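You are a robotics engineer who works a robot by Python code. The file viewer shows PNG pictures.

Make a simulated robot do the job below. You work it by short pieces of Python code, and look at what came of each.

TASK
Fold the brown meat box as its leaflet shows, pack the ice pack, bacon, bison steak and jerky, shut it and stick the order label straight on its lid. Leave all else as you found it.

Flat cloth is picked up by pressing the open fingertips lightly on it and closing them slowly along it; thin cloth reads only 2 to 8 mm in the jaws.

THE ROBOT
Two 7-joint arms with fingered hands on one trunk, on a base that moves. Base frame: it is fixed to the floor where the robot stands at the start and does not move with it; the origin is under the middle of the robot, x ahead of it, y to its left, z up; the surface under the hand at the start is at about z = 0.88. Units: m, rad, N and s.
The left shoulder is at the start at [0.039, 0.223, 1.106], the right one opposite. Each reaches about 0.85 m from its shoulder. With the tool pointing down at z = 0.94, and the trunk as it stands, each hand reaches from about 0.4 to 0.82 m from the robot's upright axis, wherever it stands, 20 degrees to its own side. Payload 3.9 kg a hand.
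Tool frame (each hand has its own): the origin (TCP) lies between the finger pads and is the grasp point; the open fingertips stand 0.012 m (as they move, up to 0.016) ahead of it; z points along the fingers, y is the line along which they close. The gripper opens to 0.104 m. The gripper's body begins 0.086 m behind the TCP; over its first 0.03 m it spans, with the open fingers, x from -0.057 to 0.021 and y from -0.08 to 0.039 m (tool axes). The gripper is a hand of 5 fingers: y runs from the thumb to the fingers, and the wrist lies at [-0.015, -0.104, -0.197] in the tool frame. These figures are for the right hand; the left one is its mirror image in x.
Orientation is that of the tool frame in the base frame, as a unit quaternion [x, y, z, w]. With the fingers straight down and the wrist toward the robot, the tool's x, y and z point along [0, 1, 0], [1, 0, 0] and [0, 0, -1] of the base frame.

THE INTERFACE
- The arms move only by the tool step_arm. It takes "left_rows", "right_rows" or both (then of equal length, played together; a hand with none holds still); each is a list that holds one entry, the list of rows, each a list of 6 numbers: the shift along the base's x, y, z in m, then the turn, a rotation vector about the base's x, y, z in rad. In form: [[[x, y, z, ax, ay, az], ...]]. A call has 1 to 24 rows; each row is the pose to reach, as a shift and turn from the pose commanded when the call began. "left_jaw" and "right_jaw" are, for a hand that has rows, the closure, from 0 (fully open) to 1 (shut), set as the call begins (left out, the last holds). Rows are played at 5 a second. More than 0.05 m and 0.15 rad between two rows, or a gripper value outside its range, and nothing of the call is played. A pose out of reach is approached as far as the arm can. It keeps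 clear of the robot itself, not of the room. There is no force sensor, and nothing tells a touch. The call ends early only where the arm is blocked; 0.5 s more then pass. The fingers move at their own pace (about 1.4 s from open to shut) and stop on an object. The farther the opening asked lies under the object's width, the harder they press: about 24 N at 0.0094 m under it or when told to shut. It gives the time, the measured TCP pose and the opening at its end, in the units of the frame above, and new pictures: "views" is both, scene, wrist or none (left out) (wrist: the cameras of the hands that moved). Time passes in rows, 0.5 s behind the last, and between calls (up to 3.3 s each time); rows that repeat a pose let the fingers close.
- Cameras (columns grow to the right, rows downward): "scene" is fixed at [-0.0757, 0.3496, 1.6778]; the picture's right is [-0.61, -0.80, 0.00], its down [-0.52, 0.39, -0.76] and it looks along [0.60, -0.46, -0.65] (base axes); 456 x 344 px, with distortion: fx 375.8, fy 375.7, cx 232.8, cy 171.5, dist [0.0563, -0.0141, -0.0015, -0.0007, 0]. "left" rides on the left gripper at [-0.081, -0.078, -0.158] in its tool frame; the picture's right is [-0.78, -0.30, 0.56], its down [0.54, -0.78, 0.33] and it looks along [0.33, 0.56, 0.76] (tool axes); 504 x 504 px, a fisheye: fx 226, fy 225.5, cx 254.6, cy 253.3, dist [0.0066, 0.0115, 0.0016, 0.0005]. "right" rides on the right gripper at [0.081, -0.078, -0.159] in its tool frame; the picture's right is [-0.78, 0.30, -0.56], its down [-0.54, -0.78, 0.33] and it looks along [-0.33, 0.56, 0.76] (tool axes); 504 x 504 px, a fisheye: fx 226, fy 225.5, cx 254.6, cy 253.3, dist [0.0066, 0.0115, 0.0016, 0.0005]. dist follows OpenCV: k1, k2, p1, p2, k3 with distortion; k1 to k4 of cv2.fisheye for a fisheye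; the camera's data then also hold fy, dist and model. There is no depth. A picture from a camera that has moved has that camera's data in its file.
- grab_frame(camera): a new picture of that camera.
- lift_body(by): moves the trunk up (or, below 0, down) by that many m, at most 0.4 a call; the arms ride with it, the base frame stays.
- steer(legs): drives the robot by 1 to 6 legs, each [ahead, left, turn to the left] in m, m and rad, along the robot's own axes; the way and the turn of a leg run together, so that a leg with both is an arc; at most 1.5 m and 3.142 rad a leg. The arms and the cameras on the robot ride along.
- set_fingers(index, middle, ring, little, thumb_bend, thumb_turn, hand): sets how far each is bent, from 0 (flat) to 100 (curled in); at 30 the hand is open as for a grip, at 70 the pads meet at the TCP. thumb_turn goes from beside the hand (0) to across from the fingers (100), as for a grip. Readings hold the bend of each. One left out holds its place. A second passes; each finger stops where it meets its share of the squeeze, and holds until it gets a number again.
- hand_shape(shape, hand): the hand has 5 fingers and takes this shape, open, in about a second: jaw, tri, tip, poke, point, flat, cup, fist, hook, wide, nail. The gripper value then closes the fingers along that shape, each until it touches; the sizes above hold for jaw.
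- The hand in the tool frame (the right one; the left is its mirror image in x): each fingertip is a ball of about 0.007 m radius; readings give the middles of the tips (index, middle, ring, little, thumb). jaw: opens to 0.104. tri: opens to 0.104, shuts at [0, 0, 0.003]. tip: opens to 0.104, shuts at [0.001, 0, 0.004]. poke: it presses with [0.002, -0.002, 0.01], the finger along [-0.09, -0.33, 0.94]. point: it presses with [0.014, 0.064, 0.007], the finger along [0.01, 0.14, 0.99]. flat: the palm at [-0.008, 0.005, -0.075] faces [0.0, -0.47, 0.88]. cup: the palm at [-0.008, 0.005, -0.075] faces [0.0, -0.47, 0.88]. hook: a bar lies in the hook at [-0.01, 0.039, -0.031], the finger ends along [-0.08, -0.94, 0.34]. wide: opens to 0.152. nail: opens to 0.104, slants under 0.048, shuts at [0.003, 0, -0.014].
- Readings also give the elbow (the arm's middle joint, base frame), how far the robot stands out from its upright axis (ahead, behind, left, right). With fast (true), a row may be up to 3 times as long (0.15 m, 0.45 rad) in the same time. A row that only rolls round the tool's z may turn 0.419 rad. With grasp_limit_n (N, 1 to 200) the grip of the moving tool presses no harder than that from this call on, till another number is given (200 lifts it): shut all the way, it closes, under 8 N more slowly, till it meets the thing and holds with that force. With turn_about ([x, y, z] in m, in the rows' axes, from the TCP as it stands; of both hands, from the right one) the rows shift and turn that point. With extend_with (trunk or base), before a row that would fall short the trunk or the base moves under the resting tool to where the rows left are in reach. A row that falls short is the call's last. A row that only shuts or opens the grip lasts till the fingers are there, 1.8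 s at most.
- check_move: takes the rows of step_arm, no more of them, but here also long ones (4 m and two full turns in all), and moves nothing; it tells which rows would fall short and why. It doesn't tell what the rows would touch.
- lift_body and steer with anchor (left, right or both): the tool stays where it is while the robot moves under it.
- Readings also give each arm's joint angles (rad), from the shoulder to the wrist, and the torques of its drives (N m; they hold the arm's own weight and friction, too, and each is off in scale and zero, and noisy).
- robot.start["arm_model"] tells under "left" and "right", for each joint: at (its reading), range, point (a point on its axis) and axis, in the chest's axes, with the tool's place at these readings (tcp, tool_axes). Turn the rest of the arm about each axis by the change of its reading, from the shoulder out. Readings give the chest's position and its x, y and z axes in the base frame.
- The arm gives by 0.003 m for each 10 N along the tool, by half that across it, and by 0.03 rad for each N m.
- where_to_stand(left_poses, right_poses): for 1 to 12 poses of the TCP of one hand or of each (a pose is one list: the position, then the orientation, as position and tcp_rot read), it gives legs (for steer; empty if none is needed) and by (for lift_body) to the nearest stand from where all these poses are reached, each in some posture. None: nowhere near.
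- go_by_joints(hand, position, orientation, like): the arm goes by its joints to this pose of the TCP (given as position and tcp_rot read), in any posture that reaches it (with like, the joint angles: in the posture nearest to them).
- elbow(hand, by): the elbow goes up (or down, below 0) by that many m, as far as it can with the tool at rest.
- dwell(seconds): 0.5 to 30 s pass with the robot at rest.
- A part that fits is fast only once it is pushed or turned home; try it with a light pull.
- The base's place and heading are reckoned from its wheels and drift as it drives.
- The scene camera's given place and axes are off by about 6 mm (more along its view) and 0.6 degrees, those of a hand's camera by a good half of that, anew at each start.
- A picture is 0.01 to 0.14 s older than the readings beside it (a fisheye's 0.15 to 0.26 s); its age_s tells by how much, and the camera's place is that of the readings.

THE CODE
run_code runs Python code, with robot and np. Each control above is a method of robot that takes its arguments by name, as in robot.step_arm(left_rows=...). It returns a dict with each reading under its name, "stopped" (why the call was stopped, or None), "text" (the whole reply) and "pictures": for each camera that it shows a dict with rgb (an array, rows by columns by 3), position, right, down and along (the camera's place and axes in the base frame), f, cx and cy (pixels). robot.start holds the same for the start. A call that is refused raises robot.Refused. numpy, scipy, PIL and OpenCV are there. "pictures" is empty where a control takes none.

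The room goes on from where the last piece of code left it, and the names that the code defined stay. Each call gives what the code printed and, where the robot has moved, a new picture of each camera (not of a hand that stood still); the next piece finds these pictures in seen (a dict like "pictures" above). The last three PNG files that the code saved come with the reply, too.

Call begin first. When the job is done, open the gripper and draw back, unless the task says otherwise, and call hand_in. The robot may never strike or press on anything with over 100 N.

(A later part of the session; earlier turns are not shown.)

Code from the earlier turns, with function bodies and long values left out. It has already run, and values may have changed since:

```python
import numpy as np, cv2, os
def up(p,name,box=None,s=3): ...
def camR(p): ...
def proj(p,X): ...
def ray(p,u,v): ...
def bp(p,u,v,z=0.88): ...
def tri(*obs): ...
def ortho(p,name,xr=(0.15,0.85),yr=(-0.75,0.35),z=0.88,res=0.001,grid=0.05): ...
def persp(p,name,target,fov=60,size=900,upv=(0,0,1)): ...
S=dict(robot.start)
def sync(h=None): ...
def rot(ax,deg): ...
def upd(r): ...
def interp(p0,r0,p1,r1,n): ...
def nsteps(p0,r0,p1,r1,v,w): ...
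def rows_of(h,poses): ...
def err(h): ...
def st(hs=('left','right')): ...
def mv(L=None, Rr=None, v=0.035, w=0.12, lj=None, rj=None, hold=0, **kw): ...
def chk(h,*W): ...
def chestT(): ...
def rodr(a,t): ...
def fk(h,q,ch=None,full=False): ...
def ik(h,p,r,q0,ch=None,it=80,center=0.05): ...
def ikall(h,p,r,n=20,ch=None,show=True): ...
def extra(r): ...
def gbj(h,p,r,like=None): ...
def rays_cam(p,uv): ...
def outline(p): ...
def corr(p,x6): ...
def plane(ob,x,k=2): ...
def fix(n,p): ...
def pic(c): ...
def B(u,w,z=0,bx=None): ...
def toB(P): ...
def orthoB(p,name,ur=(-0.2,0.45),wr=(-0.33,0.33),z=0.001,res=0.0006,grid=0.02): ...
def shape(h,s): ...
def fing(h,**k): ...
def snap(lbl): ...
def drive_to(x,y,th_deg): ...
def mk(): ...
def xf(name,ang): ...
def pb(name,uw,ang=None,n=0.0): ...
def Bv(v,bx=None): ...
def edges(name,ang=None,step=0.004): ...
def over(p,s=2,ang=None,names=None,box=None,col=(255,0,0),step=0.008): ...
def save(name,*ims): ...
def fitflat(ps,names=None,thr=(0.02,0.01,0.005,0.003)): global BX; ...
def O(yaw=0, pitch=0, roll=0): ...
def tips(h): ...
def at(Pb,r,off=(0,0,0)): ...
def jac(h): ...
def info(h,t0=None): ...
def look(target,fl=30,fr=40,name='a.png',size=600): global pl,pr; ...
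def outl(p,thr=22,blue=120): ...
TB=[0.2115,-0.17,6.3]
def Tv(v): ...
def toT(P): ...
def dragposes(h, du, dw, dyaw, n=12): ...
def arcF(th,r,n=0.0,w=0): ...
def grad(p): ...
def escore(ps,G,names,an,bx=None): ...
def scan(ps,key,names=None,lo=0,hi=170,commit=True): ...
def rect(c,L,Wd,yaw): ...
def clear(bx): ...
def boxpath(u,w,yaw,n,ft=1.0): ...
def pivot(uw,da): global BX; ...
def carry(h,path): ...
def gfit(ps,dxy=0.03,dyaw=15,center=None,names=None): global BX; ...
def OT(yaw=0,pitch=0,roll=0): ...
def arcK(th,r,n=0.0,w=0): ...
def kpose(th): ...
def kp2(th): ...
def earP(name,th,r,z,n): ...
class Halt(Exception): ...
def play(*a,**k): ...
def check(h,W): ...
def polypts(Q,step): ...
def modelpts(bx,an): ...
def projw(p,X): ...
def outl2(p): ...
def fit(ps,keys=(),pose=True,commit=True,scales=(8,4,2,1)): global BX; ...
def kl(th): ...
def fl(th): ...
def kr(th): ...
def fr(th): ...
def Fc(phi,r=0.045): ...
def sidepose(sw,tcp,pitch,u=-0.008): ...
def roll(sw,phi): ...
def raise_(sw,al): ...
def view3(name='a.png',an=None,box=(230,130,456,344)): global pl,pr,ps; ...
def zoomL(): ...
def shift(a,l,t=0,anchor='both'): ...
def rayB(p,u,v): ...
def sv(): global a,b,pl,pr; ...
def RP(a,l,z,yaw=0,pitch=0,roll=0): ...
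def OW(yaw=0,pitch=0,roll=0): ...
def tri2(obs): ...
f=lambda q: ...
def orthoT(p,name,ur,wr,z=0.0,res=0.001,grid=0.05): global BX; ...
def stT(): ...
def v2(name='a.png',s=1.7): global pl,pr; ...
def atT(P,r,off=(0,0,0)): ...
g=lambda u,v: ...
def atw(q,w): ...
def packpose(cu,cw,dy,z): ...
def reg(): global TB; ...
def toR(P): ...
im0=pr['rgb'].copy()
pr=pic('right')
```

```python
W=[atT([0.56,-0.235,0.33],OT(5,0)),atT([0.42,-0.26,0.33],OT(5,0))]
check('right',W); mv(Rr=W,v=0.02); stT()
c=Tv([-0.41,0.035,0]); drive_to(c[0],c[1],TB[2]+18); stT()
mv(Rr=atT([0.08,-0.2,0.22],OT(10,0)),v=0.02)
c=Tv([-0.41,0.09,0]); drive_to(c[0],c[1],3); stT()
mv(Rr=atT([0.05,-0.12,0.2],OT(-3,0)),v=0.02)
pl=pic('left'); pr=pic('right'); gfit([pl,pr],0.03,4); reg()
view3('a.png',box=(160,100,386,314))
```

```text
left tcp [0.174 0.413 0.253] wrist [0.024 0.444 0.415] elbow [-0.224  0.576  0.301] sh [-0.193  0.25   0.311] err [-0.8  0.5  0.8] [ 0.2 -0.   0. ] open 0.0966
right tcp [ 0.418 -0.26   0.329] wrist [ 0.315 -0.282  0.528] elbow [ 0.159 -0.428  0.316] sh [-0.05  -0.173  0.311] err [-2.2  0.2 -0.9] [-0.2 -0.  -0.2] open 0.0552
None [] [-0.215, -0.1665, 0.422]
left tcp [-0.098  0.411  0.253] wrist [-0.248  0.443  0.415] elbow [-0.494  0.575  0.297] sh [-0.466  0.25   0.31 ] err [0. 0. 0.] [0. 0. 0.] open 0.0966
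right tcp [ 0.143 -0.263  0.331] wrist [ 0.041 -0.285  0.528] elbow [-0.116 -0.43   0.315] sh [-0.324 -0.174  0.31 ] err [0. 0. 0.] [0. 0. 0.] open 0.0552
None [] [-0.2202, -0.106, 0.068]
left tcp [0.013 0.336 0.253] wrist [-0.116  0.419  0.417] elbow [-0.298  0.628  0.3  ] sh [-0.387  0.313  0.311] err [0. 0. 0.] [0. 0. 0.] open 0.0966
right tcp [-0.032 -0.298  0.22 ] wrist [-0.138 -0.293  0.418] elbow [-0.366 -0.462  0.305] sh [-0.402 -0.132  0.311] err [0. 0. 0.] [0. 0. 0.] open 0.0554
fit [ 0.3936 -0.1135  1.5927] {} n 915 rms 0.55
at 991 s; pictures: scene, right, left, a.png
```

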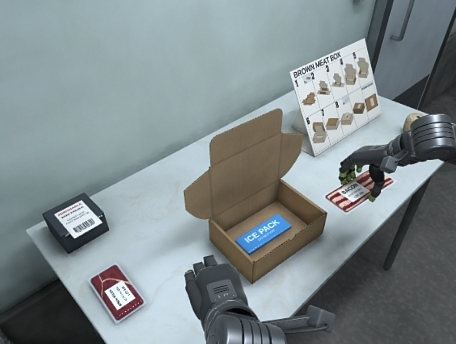

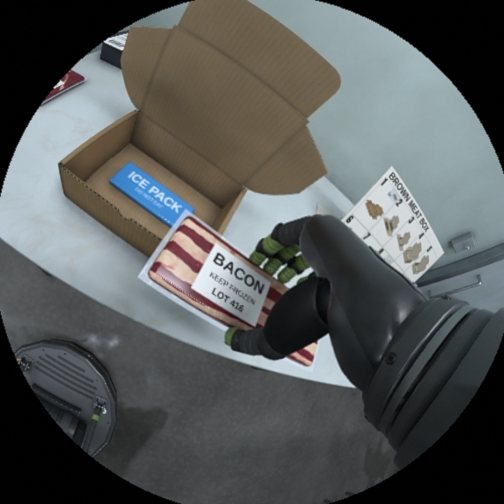

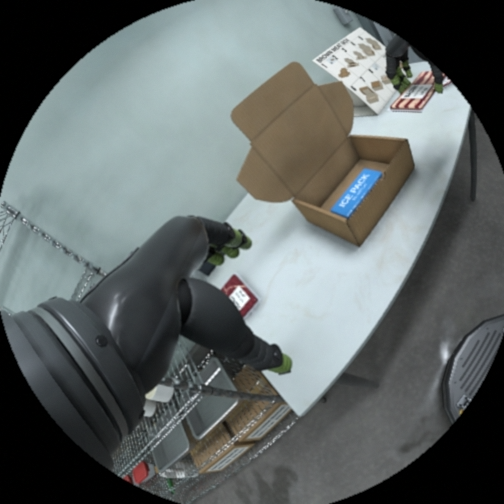

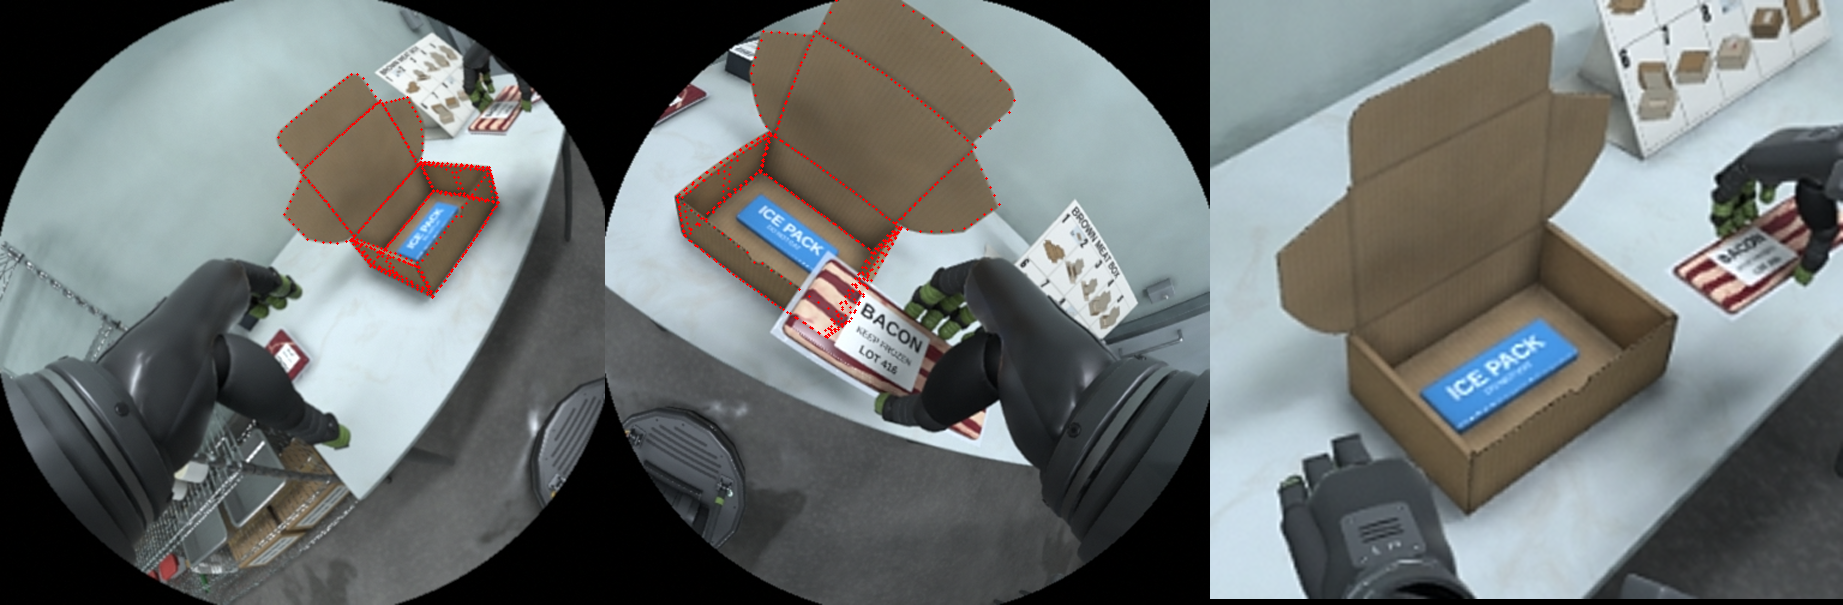

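```python
off=(-0.005,0.0,0.014)
W=[at([-0.02,0,0.15],O(0,0),off),at([0.006,0,0.095],O(0,0),off)]
check('right',W+[at([0.007,0,0.018],O(0,0),off)])
mv(Rr=W,v=0.02,w=0.08); st(('right',))
pr=pic('right'); pl=pic('left'); fit([pl,pr],(),True)
save('a.png',over(pr,1.6,step=0.012),orthoB(pr,None,(-0.12,0.12),(-0.15,0.15),z=0.10,res=0.0005))
```

```text
right [0.4012, -0.1083, 0.9868] err [ 1.8  0.1 -0.2] [0.2 0.  0.2] open 0.0555 q [1.33, 0.25, -1.15, 1.31, 0.68, -1.46, 0.96] el [0.1252, -0.3705, 1.1175]
fit [ 0.3929 -0.1126  1.7021] {} n 1040 rms 0.57
at 998 s; pictures: scene, right, a.png
```

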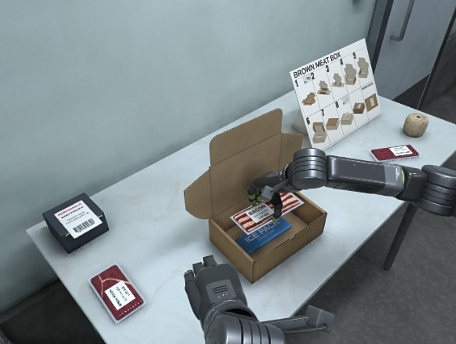

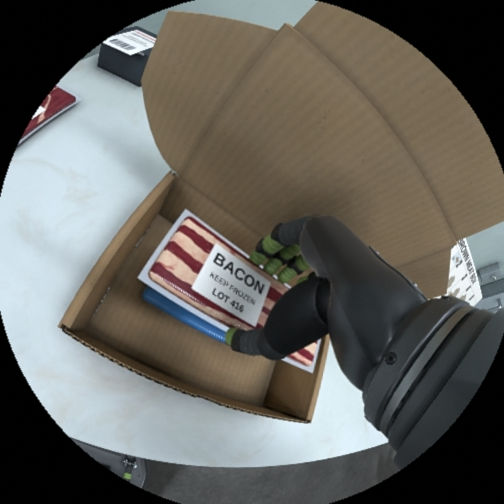

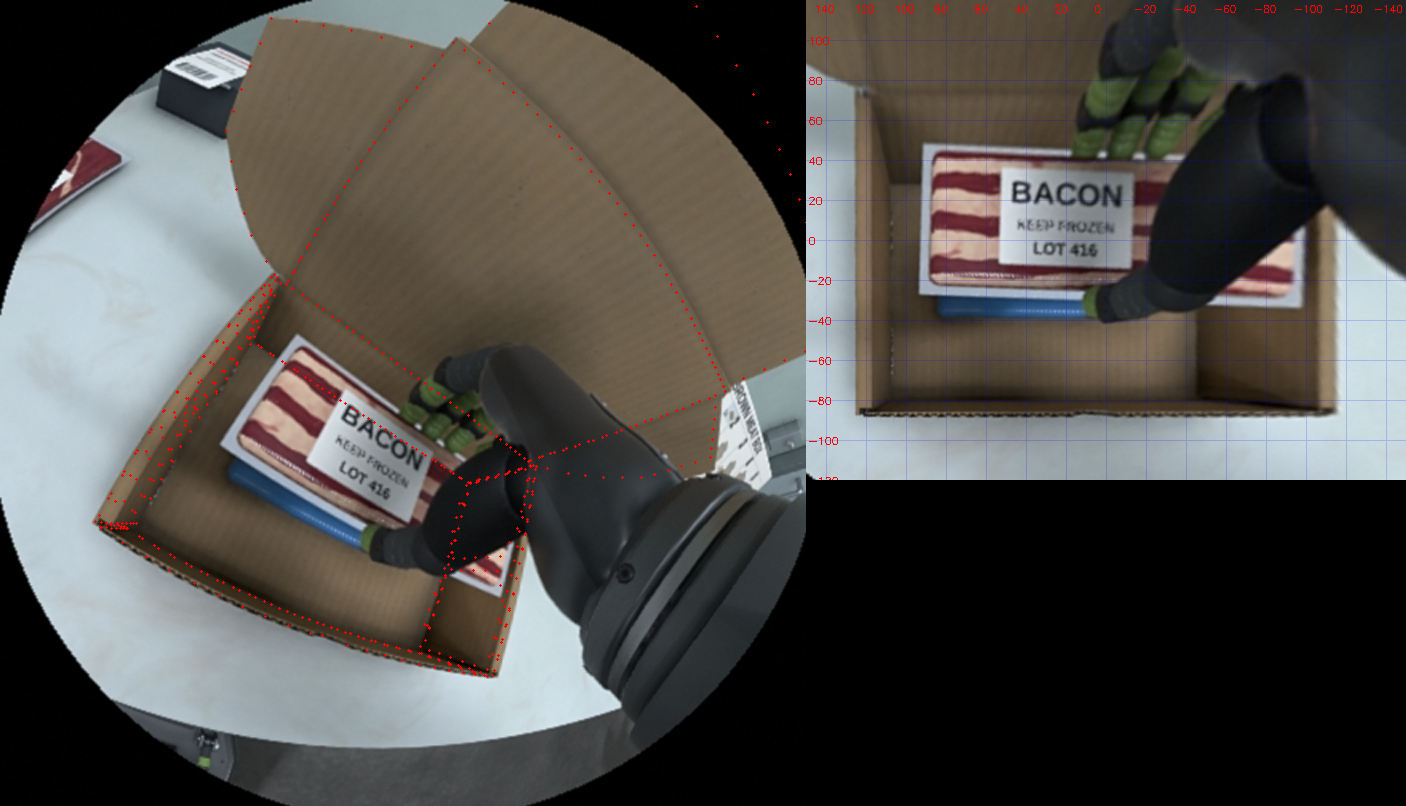

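```python
mv(Rr=at([0.007,0.003,0.032],O(1.5,0),off),v=0.02)
mv(Rr=at([0.007,0.003,0.018],O(1.5,0),off),v=0.005); print(err('right'))
mv(Rr=(None,None),rj=0.25,hold=2); print(S['right_opening'])
mv(Rr=at([0.005,0.003,0.045],O(1.5,0),off),v=0.01)
mv(Rr=at([-0.03,-0.01,0.14],O(1.5,0),off),v=0.025)
pr=pic('right'); pl=pic('left'); fit([pl,pr],(),True)
a=persp(pl,None,Bv([0,0,0.02]),fov=30,size=600)
save('a.png',a['rgb'],orthoB(pr,None,(-0.12,0.12),(-0.15,0.15),z=0.027,res=0.0005),orthoT(pl,None,(0.1,0.7),(0.2,0.7),z=0.015,res=0.0008))
```

```text
(array([ 0.5, -0.4,  0. ]), array([-0.1,  0.2, -0.1]))
0.0785
fit [ 0.394  -0.1126  1.7007] {} n 1042 rms 0.52
at 1006 s; pictures: scene, right, a.png
```

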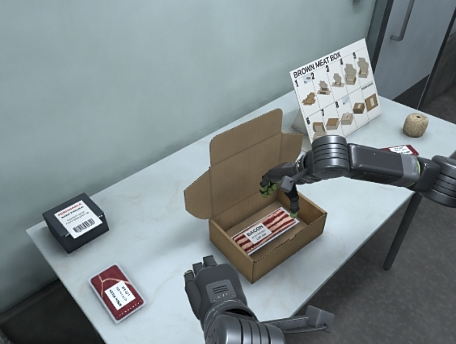

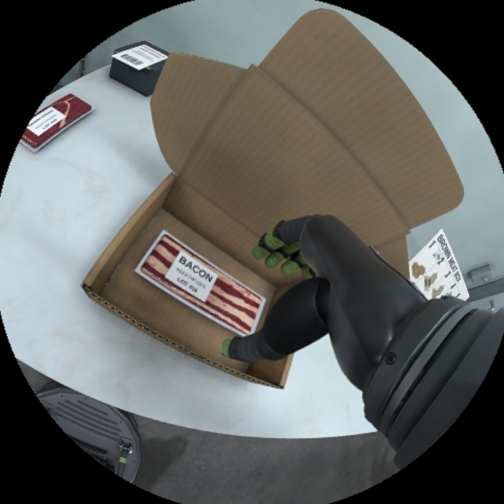

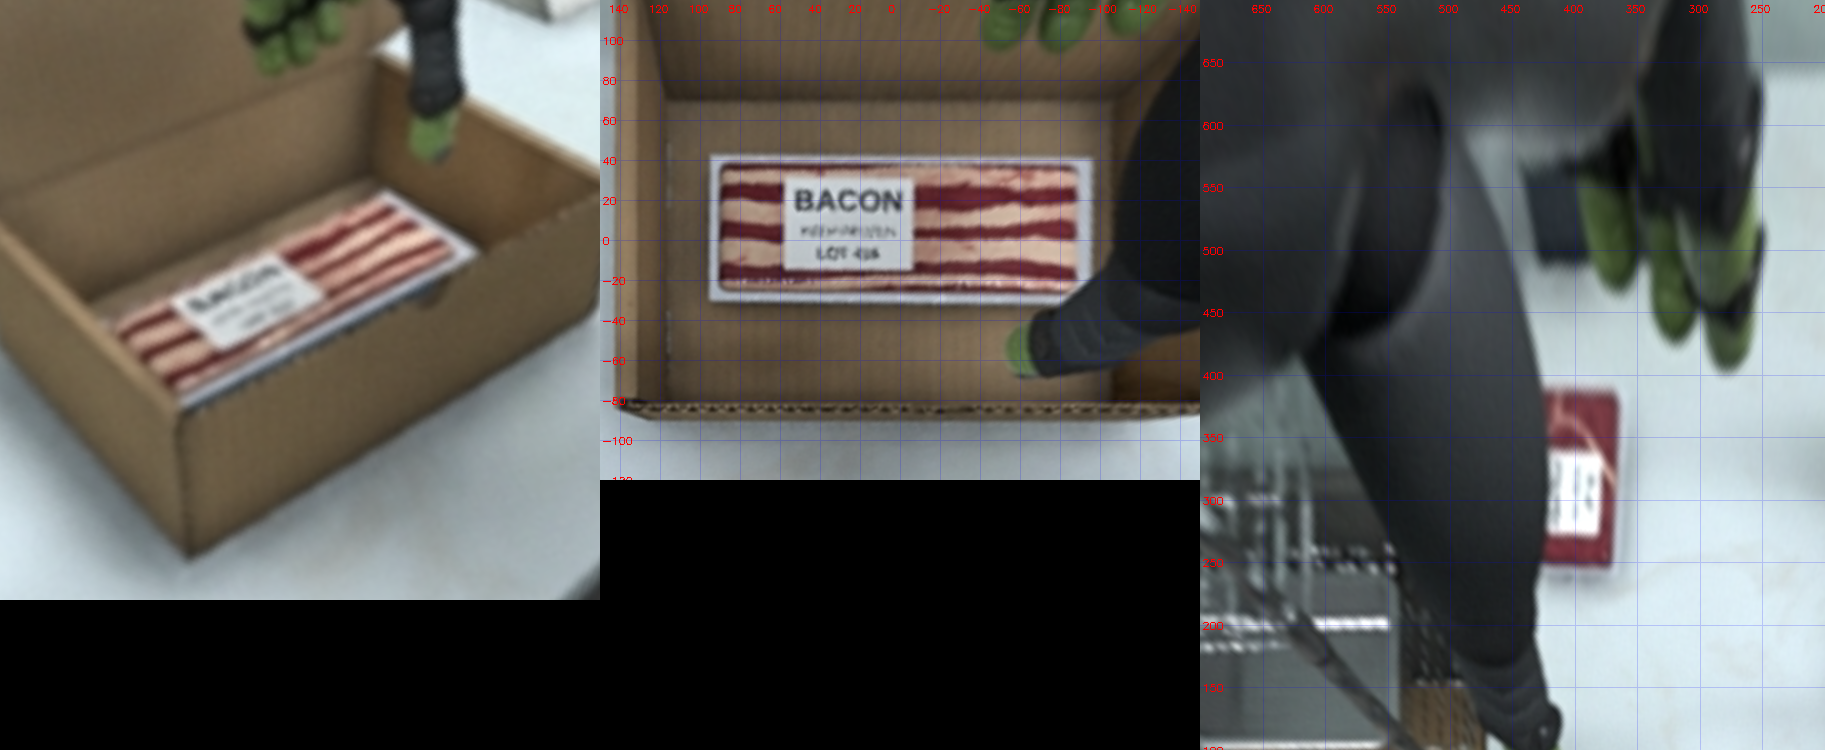

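```python
reg()
pR=RP(0.42,-0.18,1.10,25,10); pL=RP(0.36,0.36,1.15,10,10)
check('right',[pR]); check('left',[pL])
mv(Rr=pR,L=pL,v=0.03); stT(); pa=pic('left'); pb_=pic('right')
v2()
```

```text
left tcp [-0.038  0.438  0.271] wrist [-0.177  0.435  0.447] elbow [-0.355  0.644  0.321] sh [-0.392  0.318  0.31 ] err [ 1.7  0.5 -1.2] [ 0.  -0.1  0.1] open 0.0966
right tcp [-0.007 -0.106  0.221] wrist [-0.129 -0.17   0.399] elbow [-0.249 -0.409  0.255] sh [-0.413 -0.128  0.311] err [-0.5 -1.9 -1.4] [-0.   0.2 -0.2] open 0.0775
at 1011 s; pictures: scene, right, left, a.png
```

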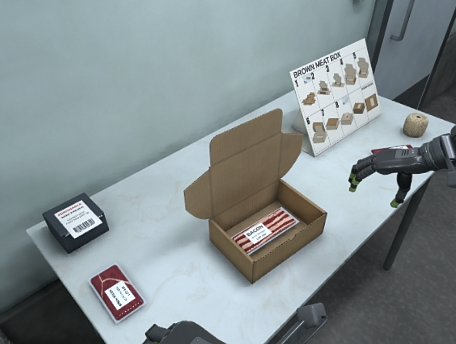

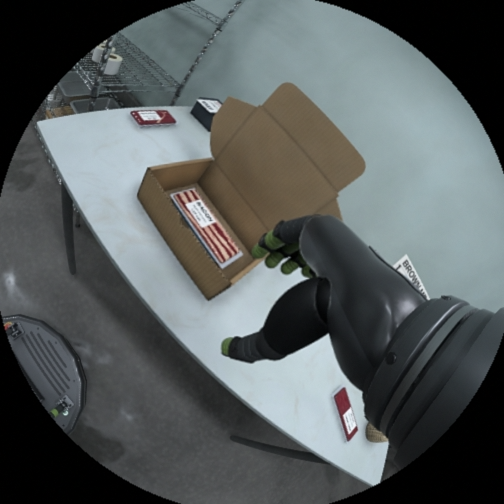

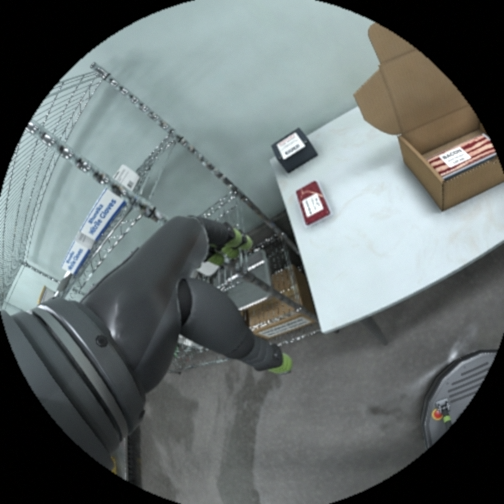

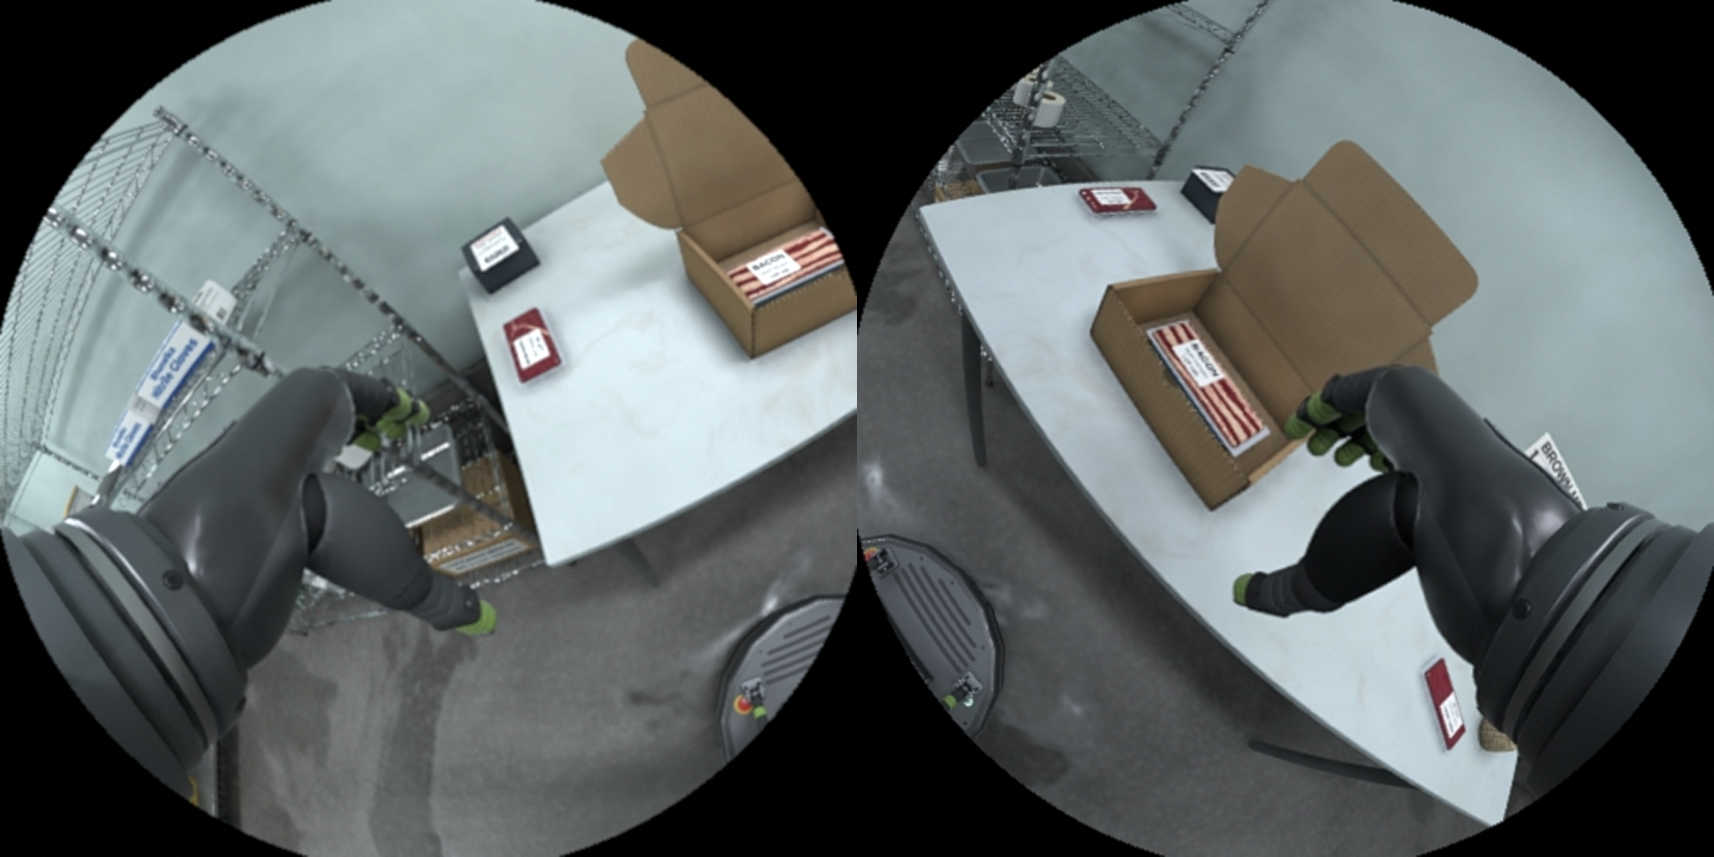

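```python
def post(obs):
    # vertical line from two+ views
    A=[];b=[]
    for p,uv in obs:
        o=toT(p['position']); d=toT(np.array(p['position'])+ray(p,*uv))-o; n=np.array([-d[1],d[0]]); n/=np.linalg.norm(n); A.append(n); b.append(n@o[:2])
    return np.linalg.lstsq(np.array(A),np.array(b),rcond=None)[0].round(3)
print('front post',post([(pl,f((150,290))),(pl,f((258,358))),(pr,g(1030,125)),(pr,g(1016,175))]))
print('rear post',post([(pl,f((300,235))),(pl,f((400,325))),(pr,g(1228,52)),(pr,g(1160,155))]))
print('table corners',toT(bp(pl,*f((548,567)),0.878)).round(3),toT(bp(pl,*f((458,272)),0.878)).round(3))
print('far foot',toT(bp(pl,*f((293,633)),0.03)).round(3),'leg',toT(bp(pl,*f((657,585)),0.0)).round(3))
save('a.png',orthoT(pl,None,(0.15,0.7),(0.25,0.55),z=0.018,res=0.0007,grid=0.02),orthoT(pr,None,(0.15,0.7),(0.25,0.55),z=0.018,res=0.0007,grid=0.02))
```

```text
front post [0.259 0.68 ]
rear post [0.664 0.675]
table corners [-0.006  0.474  0.   ] [0.672 0.479 0.   ]
far foot [ 0.246  2.202 -0.848] leg [ 0.063  0.411 -0.878]
at 1011 s; pictures: a.png
```

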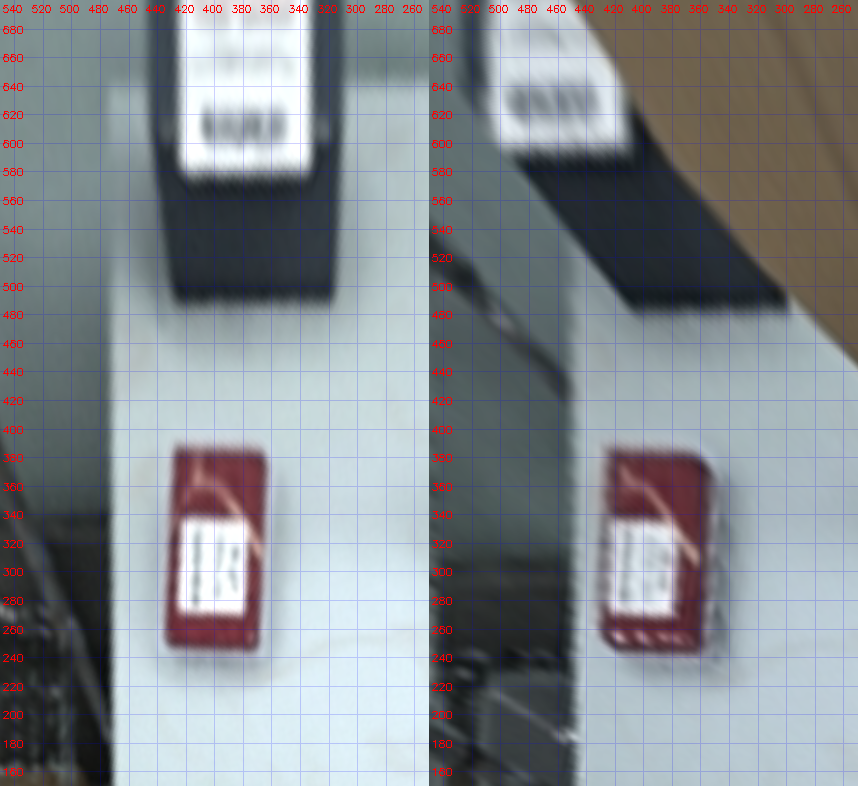

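```python
pR=RP(0.40,-0.28,1.10,15,10); mv(Rr=pR,v=0.03)
c=Tv([-0.26,0.15,0]); drive_to(c[0],c[1],TB[2]-15); stT()
W=[atT([0.22,0.40,0.22],OT(-50,5)),atT([0.31,0.40,0.12],OT(-90,0))]
check('left',W+[atT([0.318,0.40,0.012],OT(-92,0))])
for w_ in W: mv(L=w_,lj=0.1,v=0.025); stT()
pl=pic('left'); pr=pic('right')
save('a.png',cv2.resize(pl['rgb'],None,fx=1.7,fy=1.7,interpolation=cv2.INTER_CUBIC),orthoT(pl,None,(0.2,0.55),(0.28,0.52),z=0.017,res=0.0005,grid=0.02))
```

```text
None [] [-0.0748, -0.0362, -0.143]
left tcp [0.181 0.405 0.27 ] wrist [0.044 0.432 0.446] elbow [-0.088  0.67   0.321] sh [-0.191  0.362  0.312] err [0. 0. 0.] [0. 0. 0.] open 0.0966
right tcp [ 0.054 -0.224  0.221] wrist [-0.084 -0.239  0.396] elbow [-0.319 -0.397  0.294] sh [-0.305 -0.07   0.312] err [0. 0. 0.] [0. 0. 0.] open 0.0775
left tcp [0.218 0.399 0.221] wrist [0.149 0.501 0.41 ] elbow [-0.083  0.669  0.317] sh [-0.192  0.361  0.313] err [-2.1 -1.3  1.4] [ 0.  -0.1 -0. ] open 0.0935
right tcp [ 0.053 -0.226  0.22 ] wrist [-0.086 -0.239  0.398] elbow [-0.32  -0.397  0.294] sh [-0.307 -0.07   0.313] err [-1.1 -2.3 -0.5] [0. 0. 0.] open 0.0775
left tcp [0.31  0.398 0.119] wrist [0.326 0.503 0.318] elbow [0.039 0.589 0.264] sh [-0.189  0.36   0.311] err [ 0.  -2.2 -0.8] [ 0.2  0.  -0.3] open 0.0935
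right tcp [ 0.053 -0.226  0.221] wrist [-0.082 -0.24   0.397] elbow [-0.321 -0.399  0.294] sh [-0.303 -0.071  0.311] err [-0.9 -1.5 -0.1] [0. 0. 0.] open 0.0775
at 1020 s; pictures: scene, right, left, a.png
```

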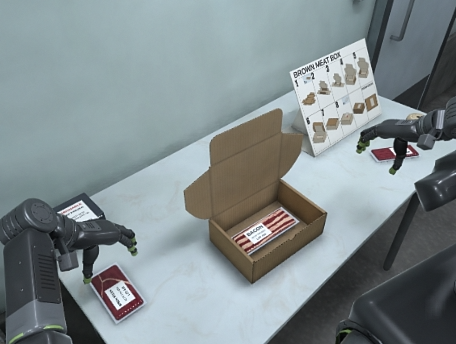

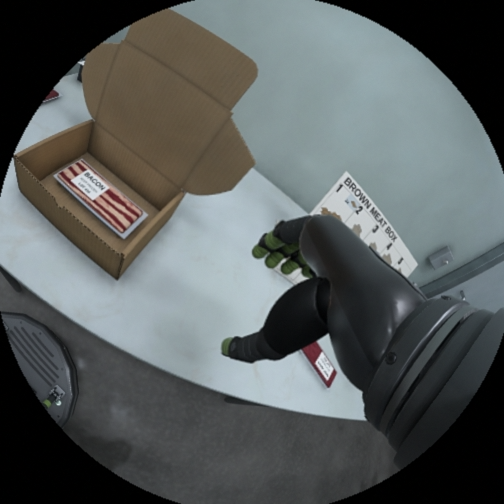

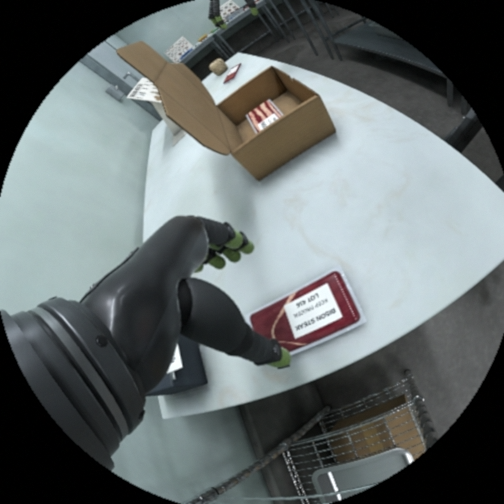

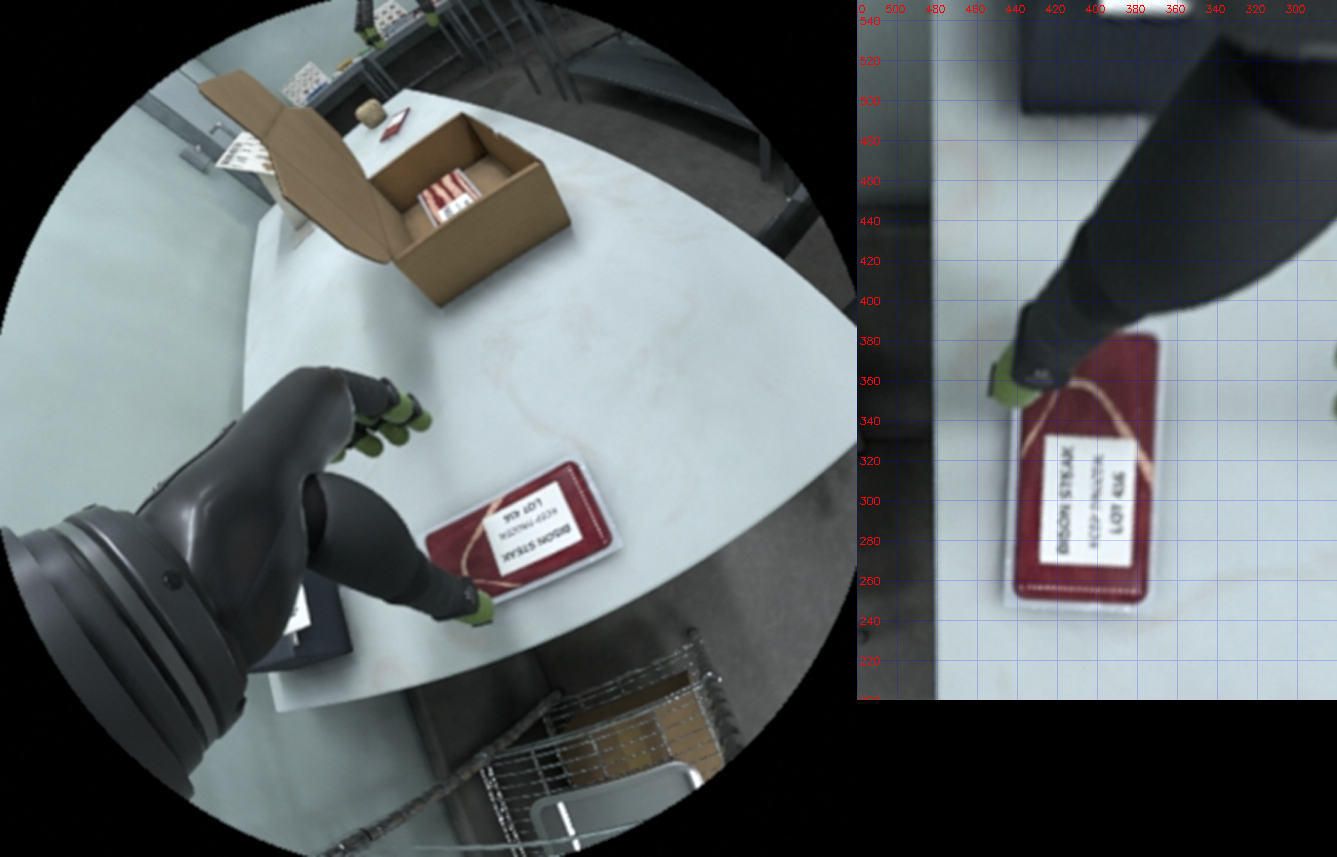

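```python
mv(L=atT([0.312,0.406,0.04],OT(-92.5,0)),v=0.015)
mv(L=atT([0.312,0.406,0.0125],OT(-92.5,0)),v=0.007); print(err('left'),toT(tips('left')).round(3))
mv(L=(None,None),lj=0.53,hold=4); print(S['left_opening'],err('left'))
mv(L=atT([0.312,0.404,0.05],OT(-92.5,0)),v=0.008); print(S['left_opening'])
pl=pic('left'); im0=pl['rgb'].copy()
mv(L=atT([0.30,0.395,0.09],OT(-90,0)),v=0.012,hold=5); print(S['left_opening'])
pl=pic('left')
save('a.png',*[cv2.resize(i[170:420,150:400],None,fx=2.6,fy=2.6,interpolation=cv2.INTER_CUBIC) for i in (im0,pl['rgb'])])
```

```text
(array([-0.8, -2.5,  1.4]), array([0. , 0. , 0.4])) [[0.303 0.35  0.011]
 [0.321 0.348 0.01 ]
 [0.337 0.347 0.014]
 [0.352 0.347 0.031]
 [0.313 0.459 0.01 ]]
0.0624 (array([-1. , -2.1,  1.6]), array([0. , 0. , 0.4]))
0.0628
0.0599
at 1029 s; pictures: scene, left, a.png
```

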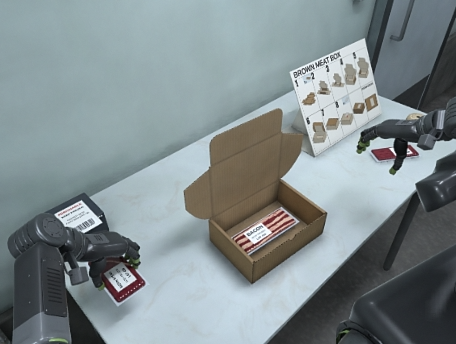

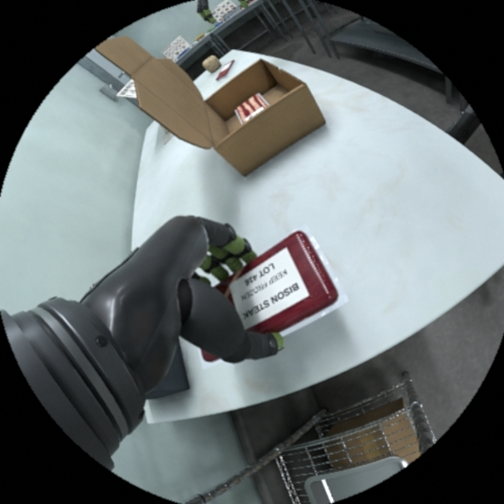

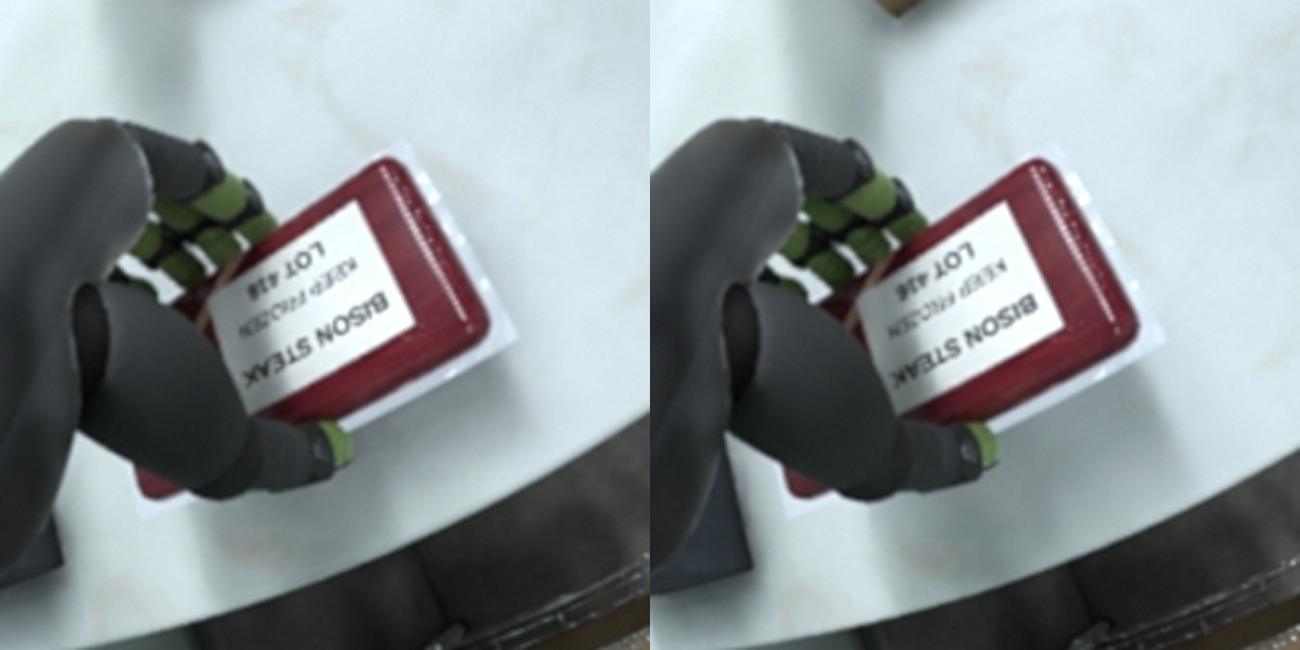

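```python
W=[atT([0.20,0.34,0.19],OT(-50,0)),atT([0.19,0.32,0.20],OT(-20,0))]
check('left',W); mv(L=W,v=0.02,w=0.08); stT()
c=Tv([-0.41,0.10,0]); drive_to(c[0],c[1],TB[2]-15)
c=Tv([-0.41,-0.02,0]); drive_to(c[0],c[1],0); stT()
pl=pic('left'); pr=pic('right'); gfit([pl,pr],0.03,4); reg()
off=(0.005,0.0,0.014)
W=[at([-0.02,0,0.15],O(0,0),off),at([0.006,0,0.095],O(0,0),off)]
check('left',W+[at([0.007,0,0.028],O(0,0),off)])
mv(L=W,v=0.02,w=0.08); st(('left',))
pr=pic('right'); pl=pic('left'); fit([pl,pr],(),True)
save('a.png',over(pl,1.6,step=0.012),orthoB(pl,None,(-0.12,0.12),(-0.15,0.15),z=0.112,res=0.0005))
```

```text
left tcp [0.19  0.318 0.201] wrist [0.097 0.367 0.399] elbow [-0.008  0.632  0.293] sh [-0.191  0.36   0.314] err [ 0.1 -2.4  0.9] [ 0.4 -0.1  0. ] open 0.06
right tcp [ 0.053 -0.225  0.221] wrist [-0.084 -0.24   0.398] elbow [-0.321 -0.396  0.296] sh [-0.305 -0.071  0.315] err [-1.  -1.1  0.4] [0. 0. 0.] open 0.0775
None [] [-0.2128, -0.1015, -0.144]
None [] [-0.2001, -0.2184, -0.014]
left tcp [0.017 0.209 0.2  ] wrist [-0.082  0.247  0.398] elbow [-0.22   0.496  0.294] sh [-0.366  0.201  0.314] err [0. 0. 0.] [0. 0. 0.] open 0.06
right tcp [-0.046 -0.346  0.219] wrist [-0.18  -0.38   0.396] elbow [-0.391 -0.57   0.296] sh [-0.422 -0.241  0.313] err [0. 0. 0.] [0. 0. 0.] open 0.0775
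fit [ 0.3944 -0.1119  1.2129] {} n 887 rms 0.54
left [0.4016, -0.1141, 0.9868] err [ 1.1  2.7 -0.2] [ 0.2  0.1 -0.2] open 0.06 q [1.33, 0.46, -1.18, 1.49, 0.77, -1.44, 0.95] el [0.1118, 0.13, 1.1189]
fit [ 0.3917 -0.1101  1.7546] {} n 932 rms 0.62
at 1041 s; pictures: scene, right, left, a.png
```

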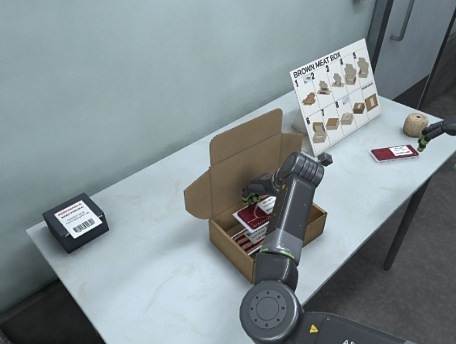

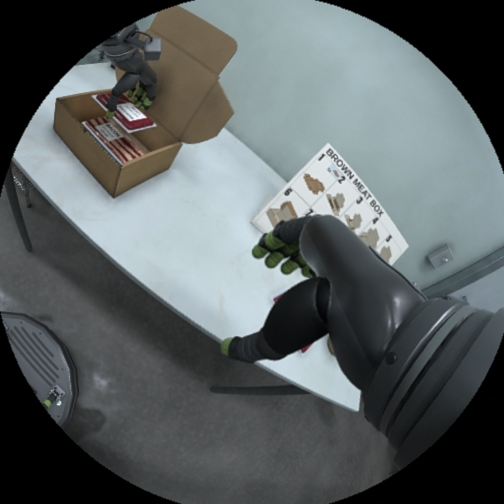

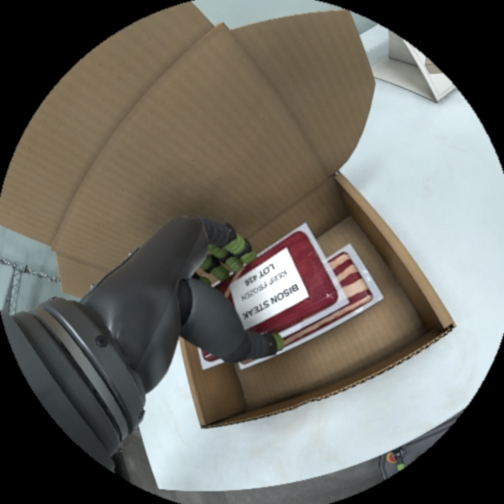

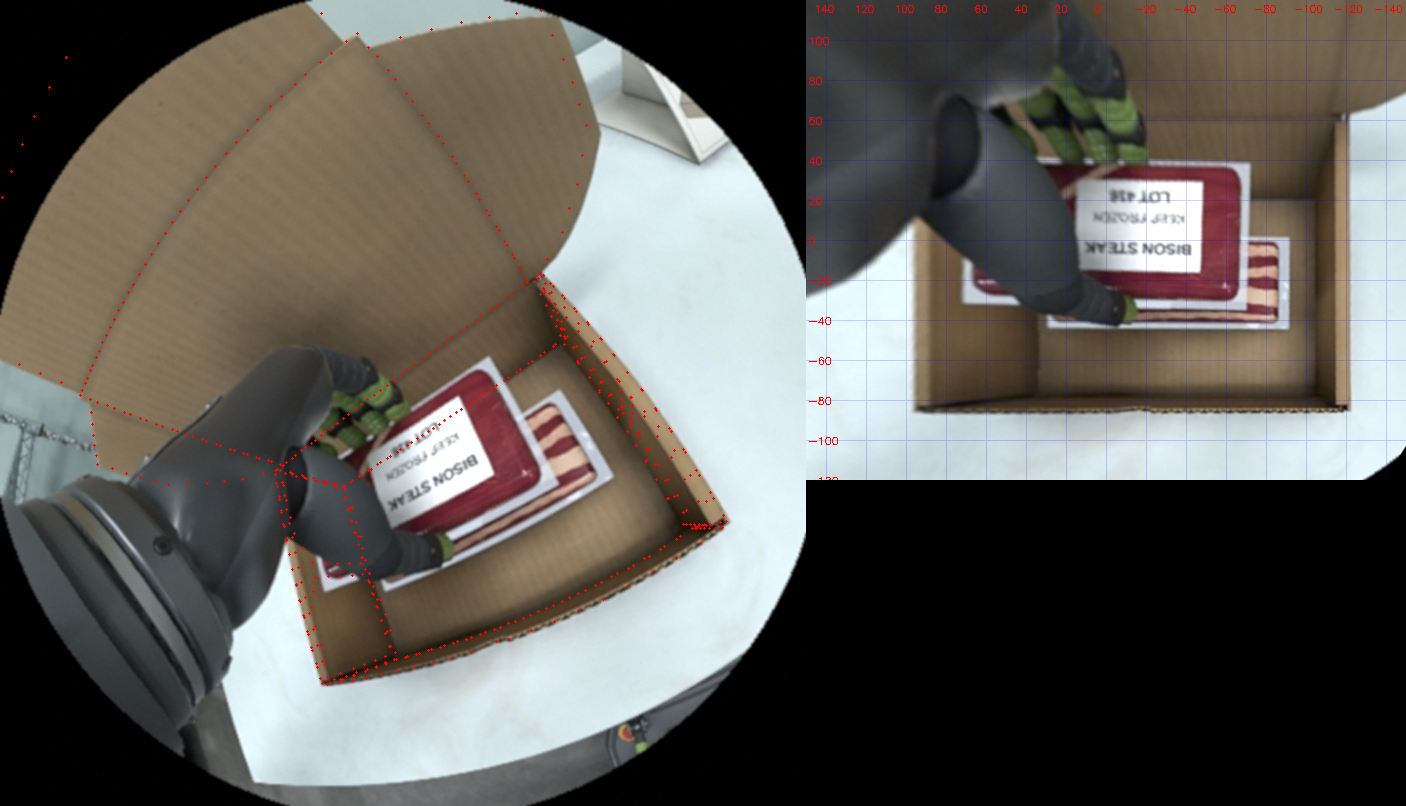

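```python
mv(L=at([0.006,0.0,0.042],O(0.5,0),off),v=0.02)
for z in (0.033,0.029,0.026):
    mv(L=at([0.006,0.0,z],O(0.5,0),off),v=0.005); e=err('left'); print(z,e)
    if e[0][2]>1.5: break
mv(L=(None,None),lj=0.22,hold=2); print(S['left_opening'])
mv(L=at([0.004,0.0,0.06],O(0.5,0),off),v=0.01)
mv(L=[at([-0.03,0.01,0.14],O(0,0),off),RP(0.45,0.2,1.10,-20,15)],v=0.025)
pr=pic('right'); pl=pic('left'); fit([pl,pr],(),True); reg()
a=persp(pl,None,Bv([0,0,0.02]),fov=36,size=600)
save('a.png',a['rgb'],orthoT(pr,None,(0.0,0.3),(-0.8,-0.4),z=0.01,res=0.0007,grid=0.02))
```

```text
0.033 (array([ 1.2,  2.9, -1. ]), array([ 0.3,  0.2, -0.1]))
0.029 (array([-0.3,  3. ,  0.6]), array([ 0.3,  0.2, -0.1]))
0.026 (array([-0.7,  2.8,  3.2]), array([ 0.2,  0. , -0.1]))
0.0814
fit [ 0.3957 -0.1089  1.6815] {} n 860 rms 0.55
at 1050 s; pictures: scene, left, a.png
```

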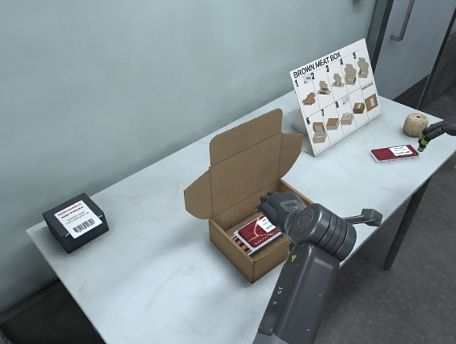

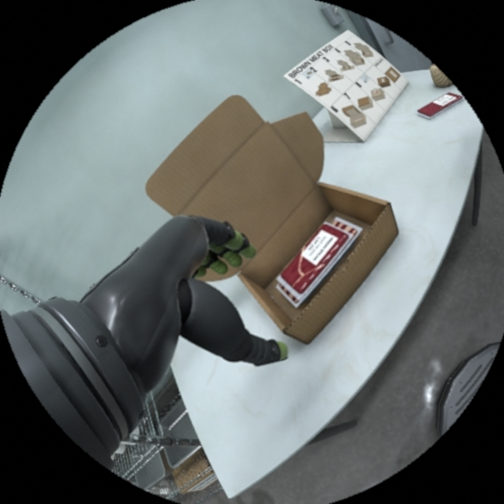

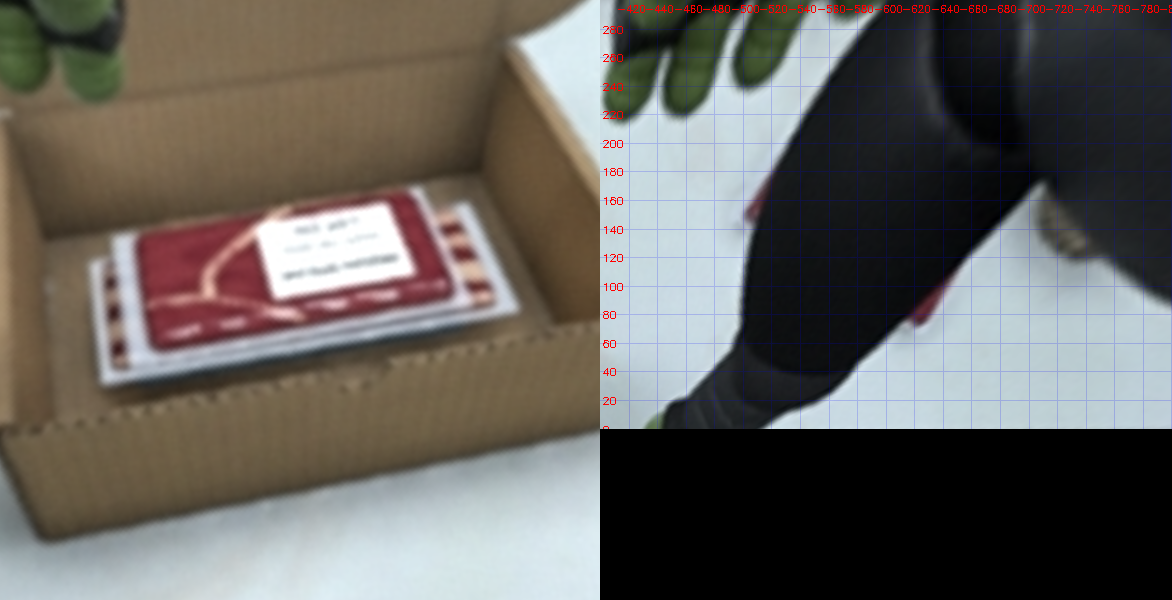

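```python
c=Tv([-0.43,-0.27,0]); drive_to(c[0],c[1],TB[2]-8); stT()
W=[atT([0.11,-0.555,0.12],OT(-30,0))]
check('right',W+[atT([0.135,-0.57,0.012],OT(-33,0))])
mv(Rr=W,rj=0.15,v=0.025); stT()
pr=pic('right')
save('a.png',cv2.resize(pr['rgb'],None,fx=1.7,fy=1.7,interpolation=cv2.INTER_CUBIC),orthoT(pr,None,(0.0,0.3),(-0.8,-0.44),z=0.008,res=0.0005,grid=0.02))
```

```text
None [] [-0.1895, -0.456, -0.019]
left tcp [ 0.047 -0.124  0.22 ] wrist [-0.081 -0.038  0.385] elbow [-0.19   0.221  0.274] sh [-0.382 -0.042  0.313] err [0. 0. 0.] [0. 0. 0.] open 0.0814
right tcp [-0.068 -0.593  0.218] wrist [-0.202 -0.625  0.396] elbow [-0.416 -0.809  0.295] sh [-0.442 -0.484  0.313] err [0. 0. 0.] [0. 0. 0.] open 0.0775
left tcp [ 0.049 -0.121  0.221] wrist [-0.081 -0.036  0.385] elbow [-0.19   0.222  0.277] sh [-0.382 -0.04   0.314] err [1.5 2.9 0.9] [-0.1  0.1 -0. ] open 0.0814
right tcp [ 0.111 -0.554  0.122] wrist [ 0.012 -0.513  0.319] elbow [-0.211 -0.696  0.222] sh [-0.442 -0.482  0.314] err [0.6 1.3 1.5] [-0.3  0.1  0. ] open 0.0879
at 1055 s; pictures: scene, right, left, a.png
```

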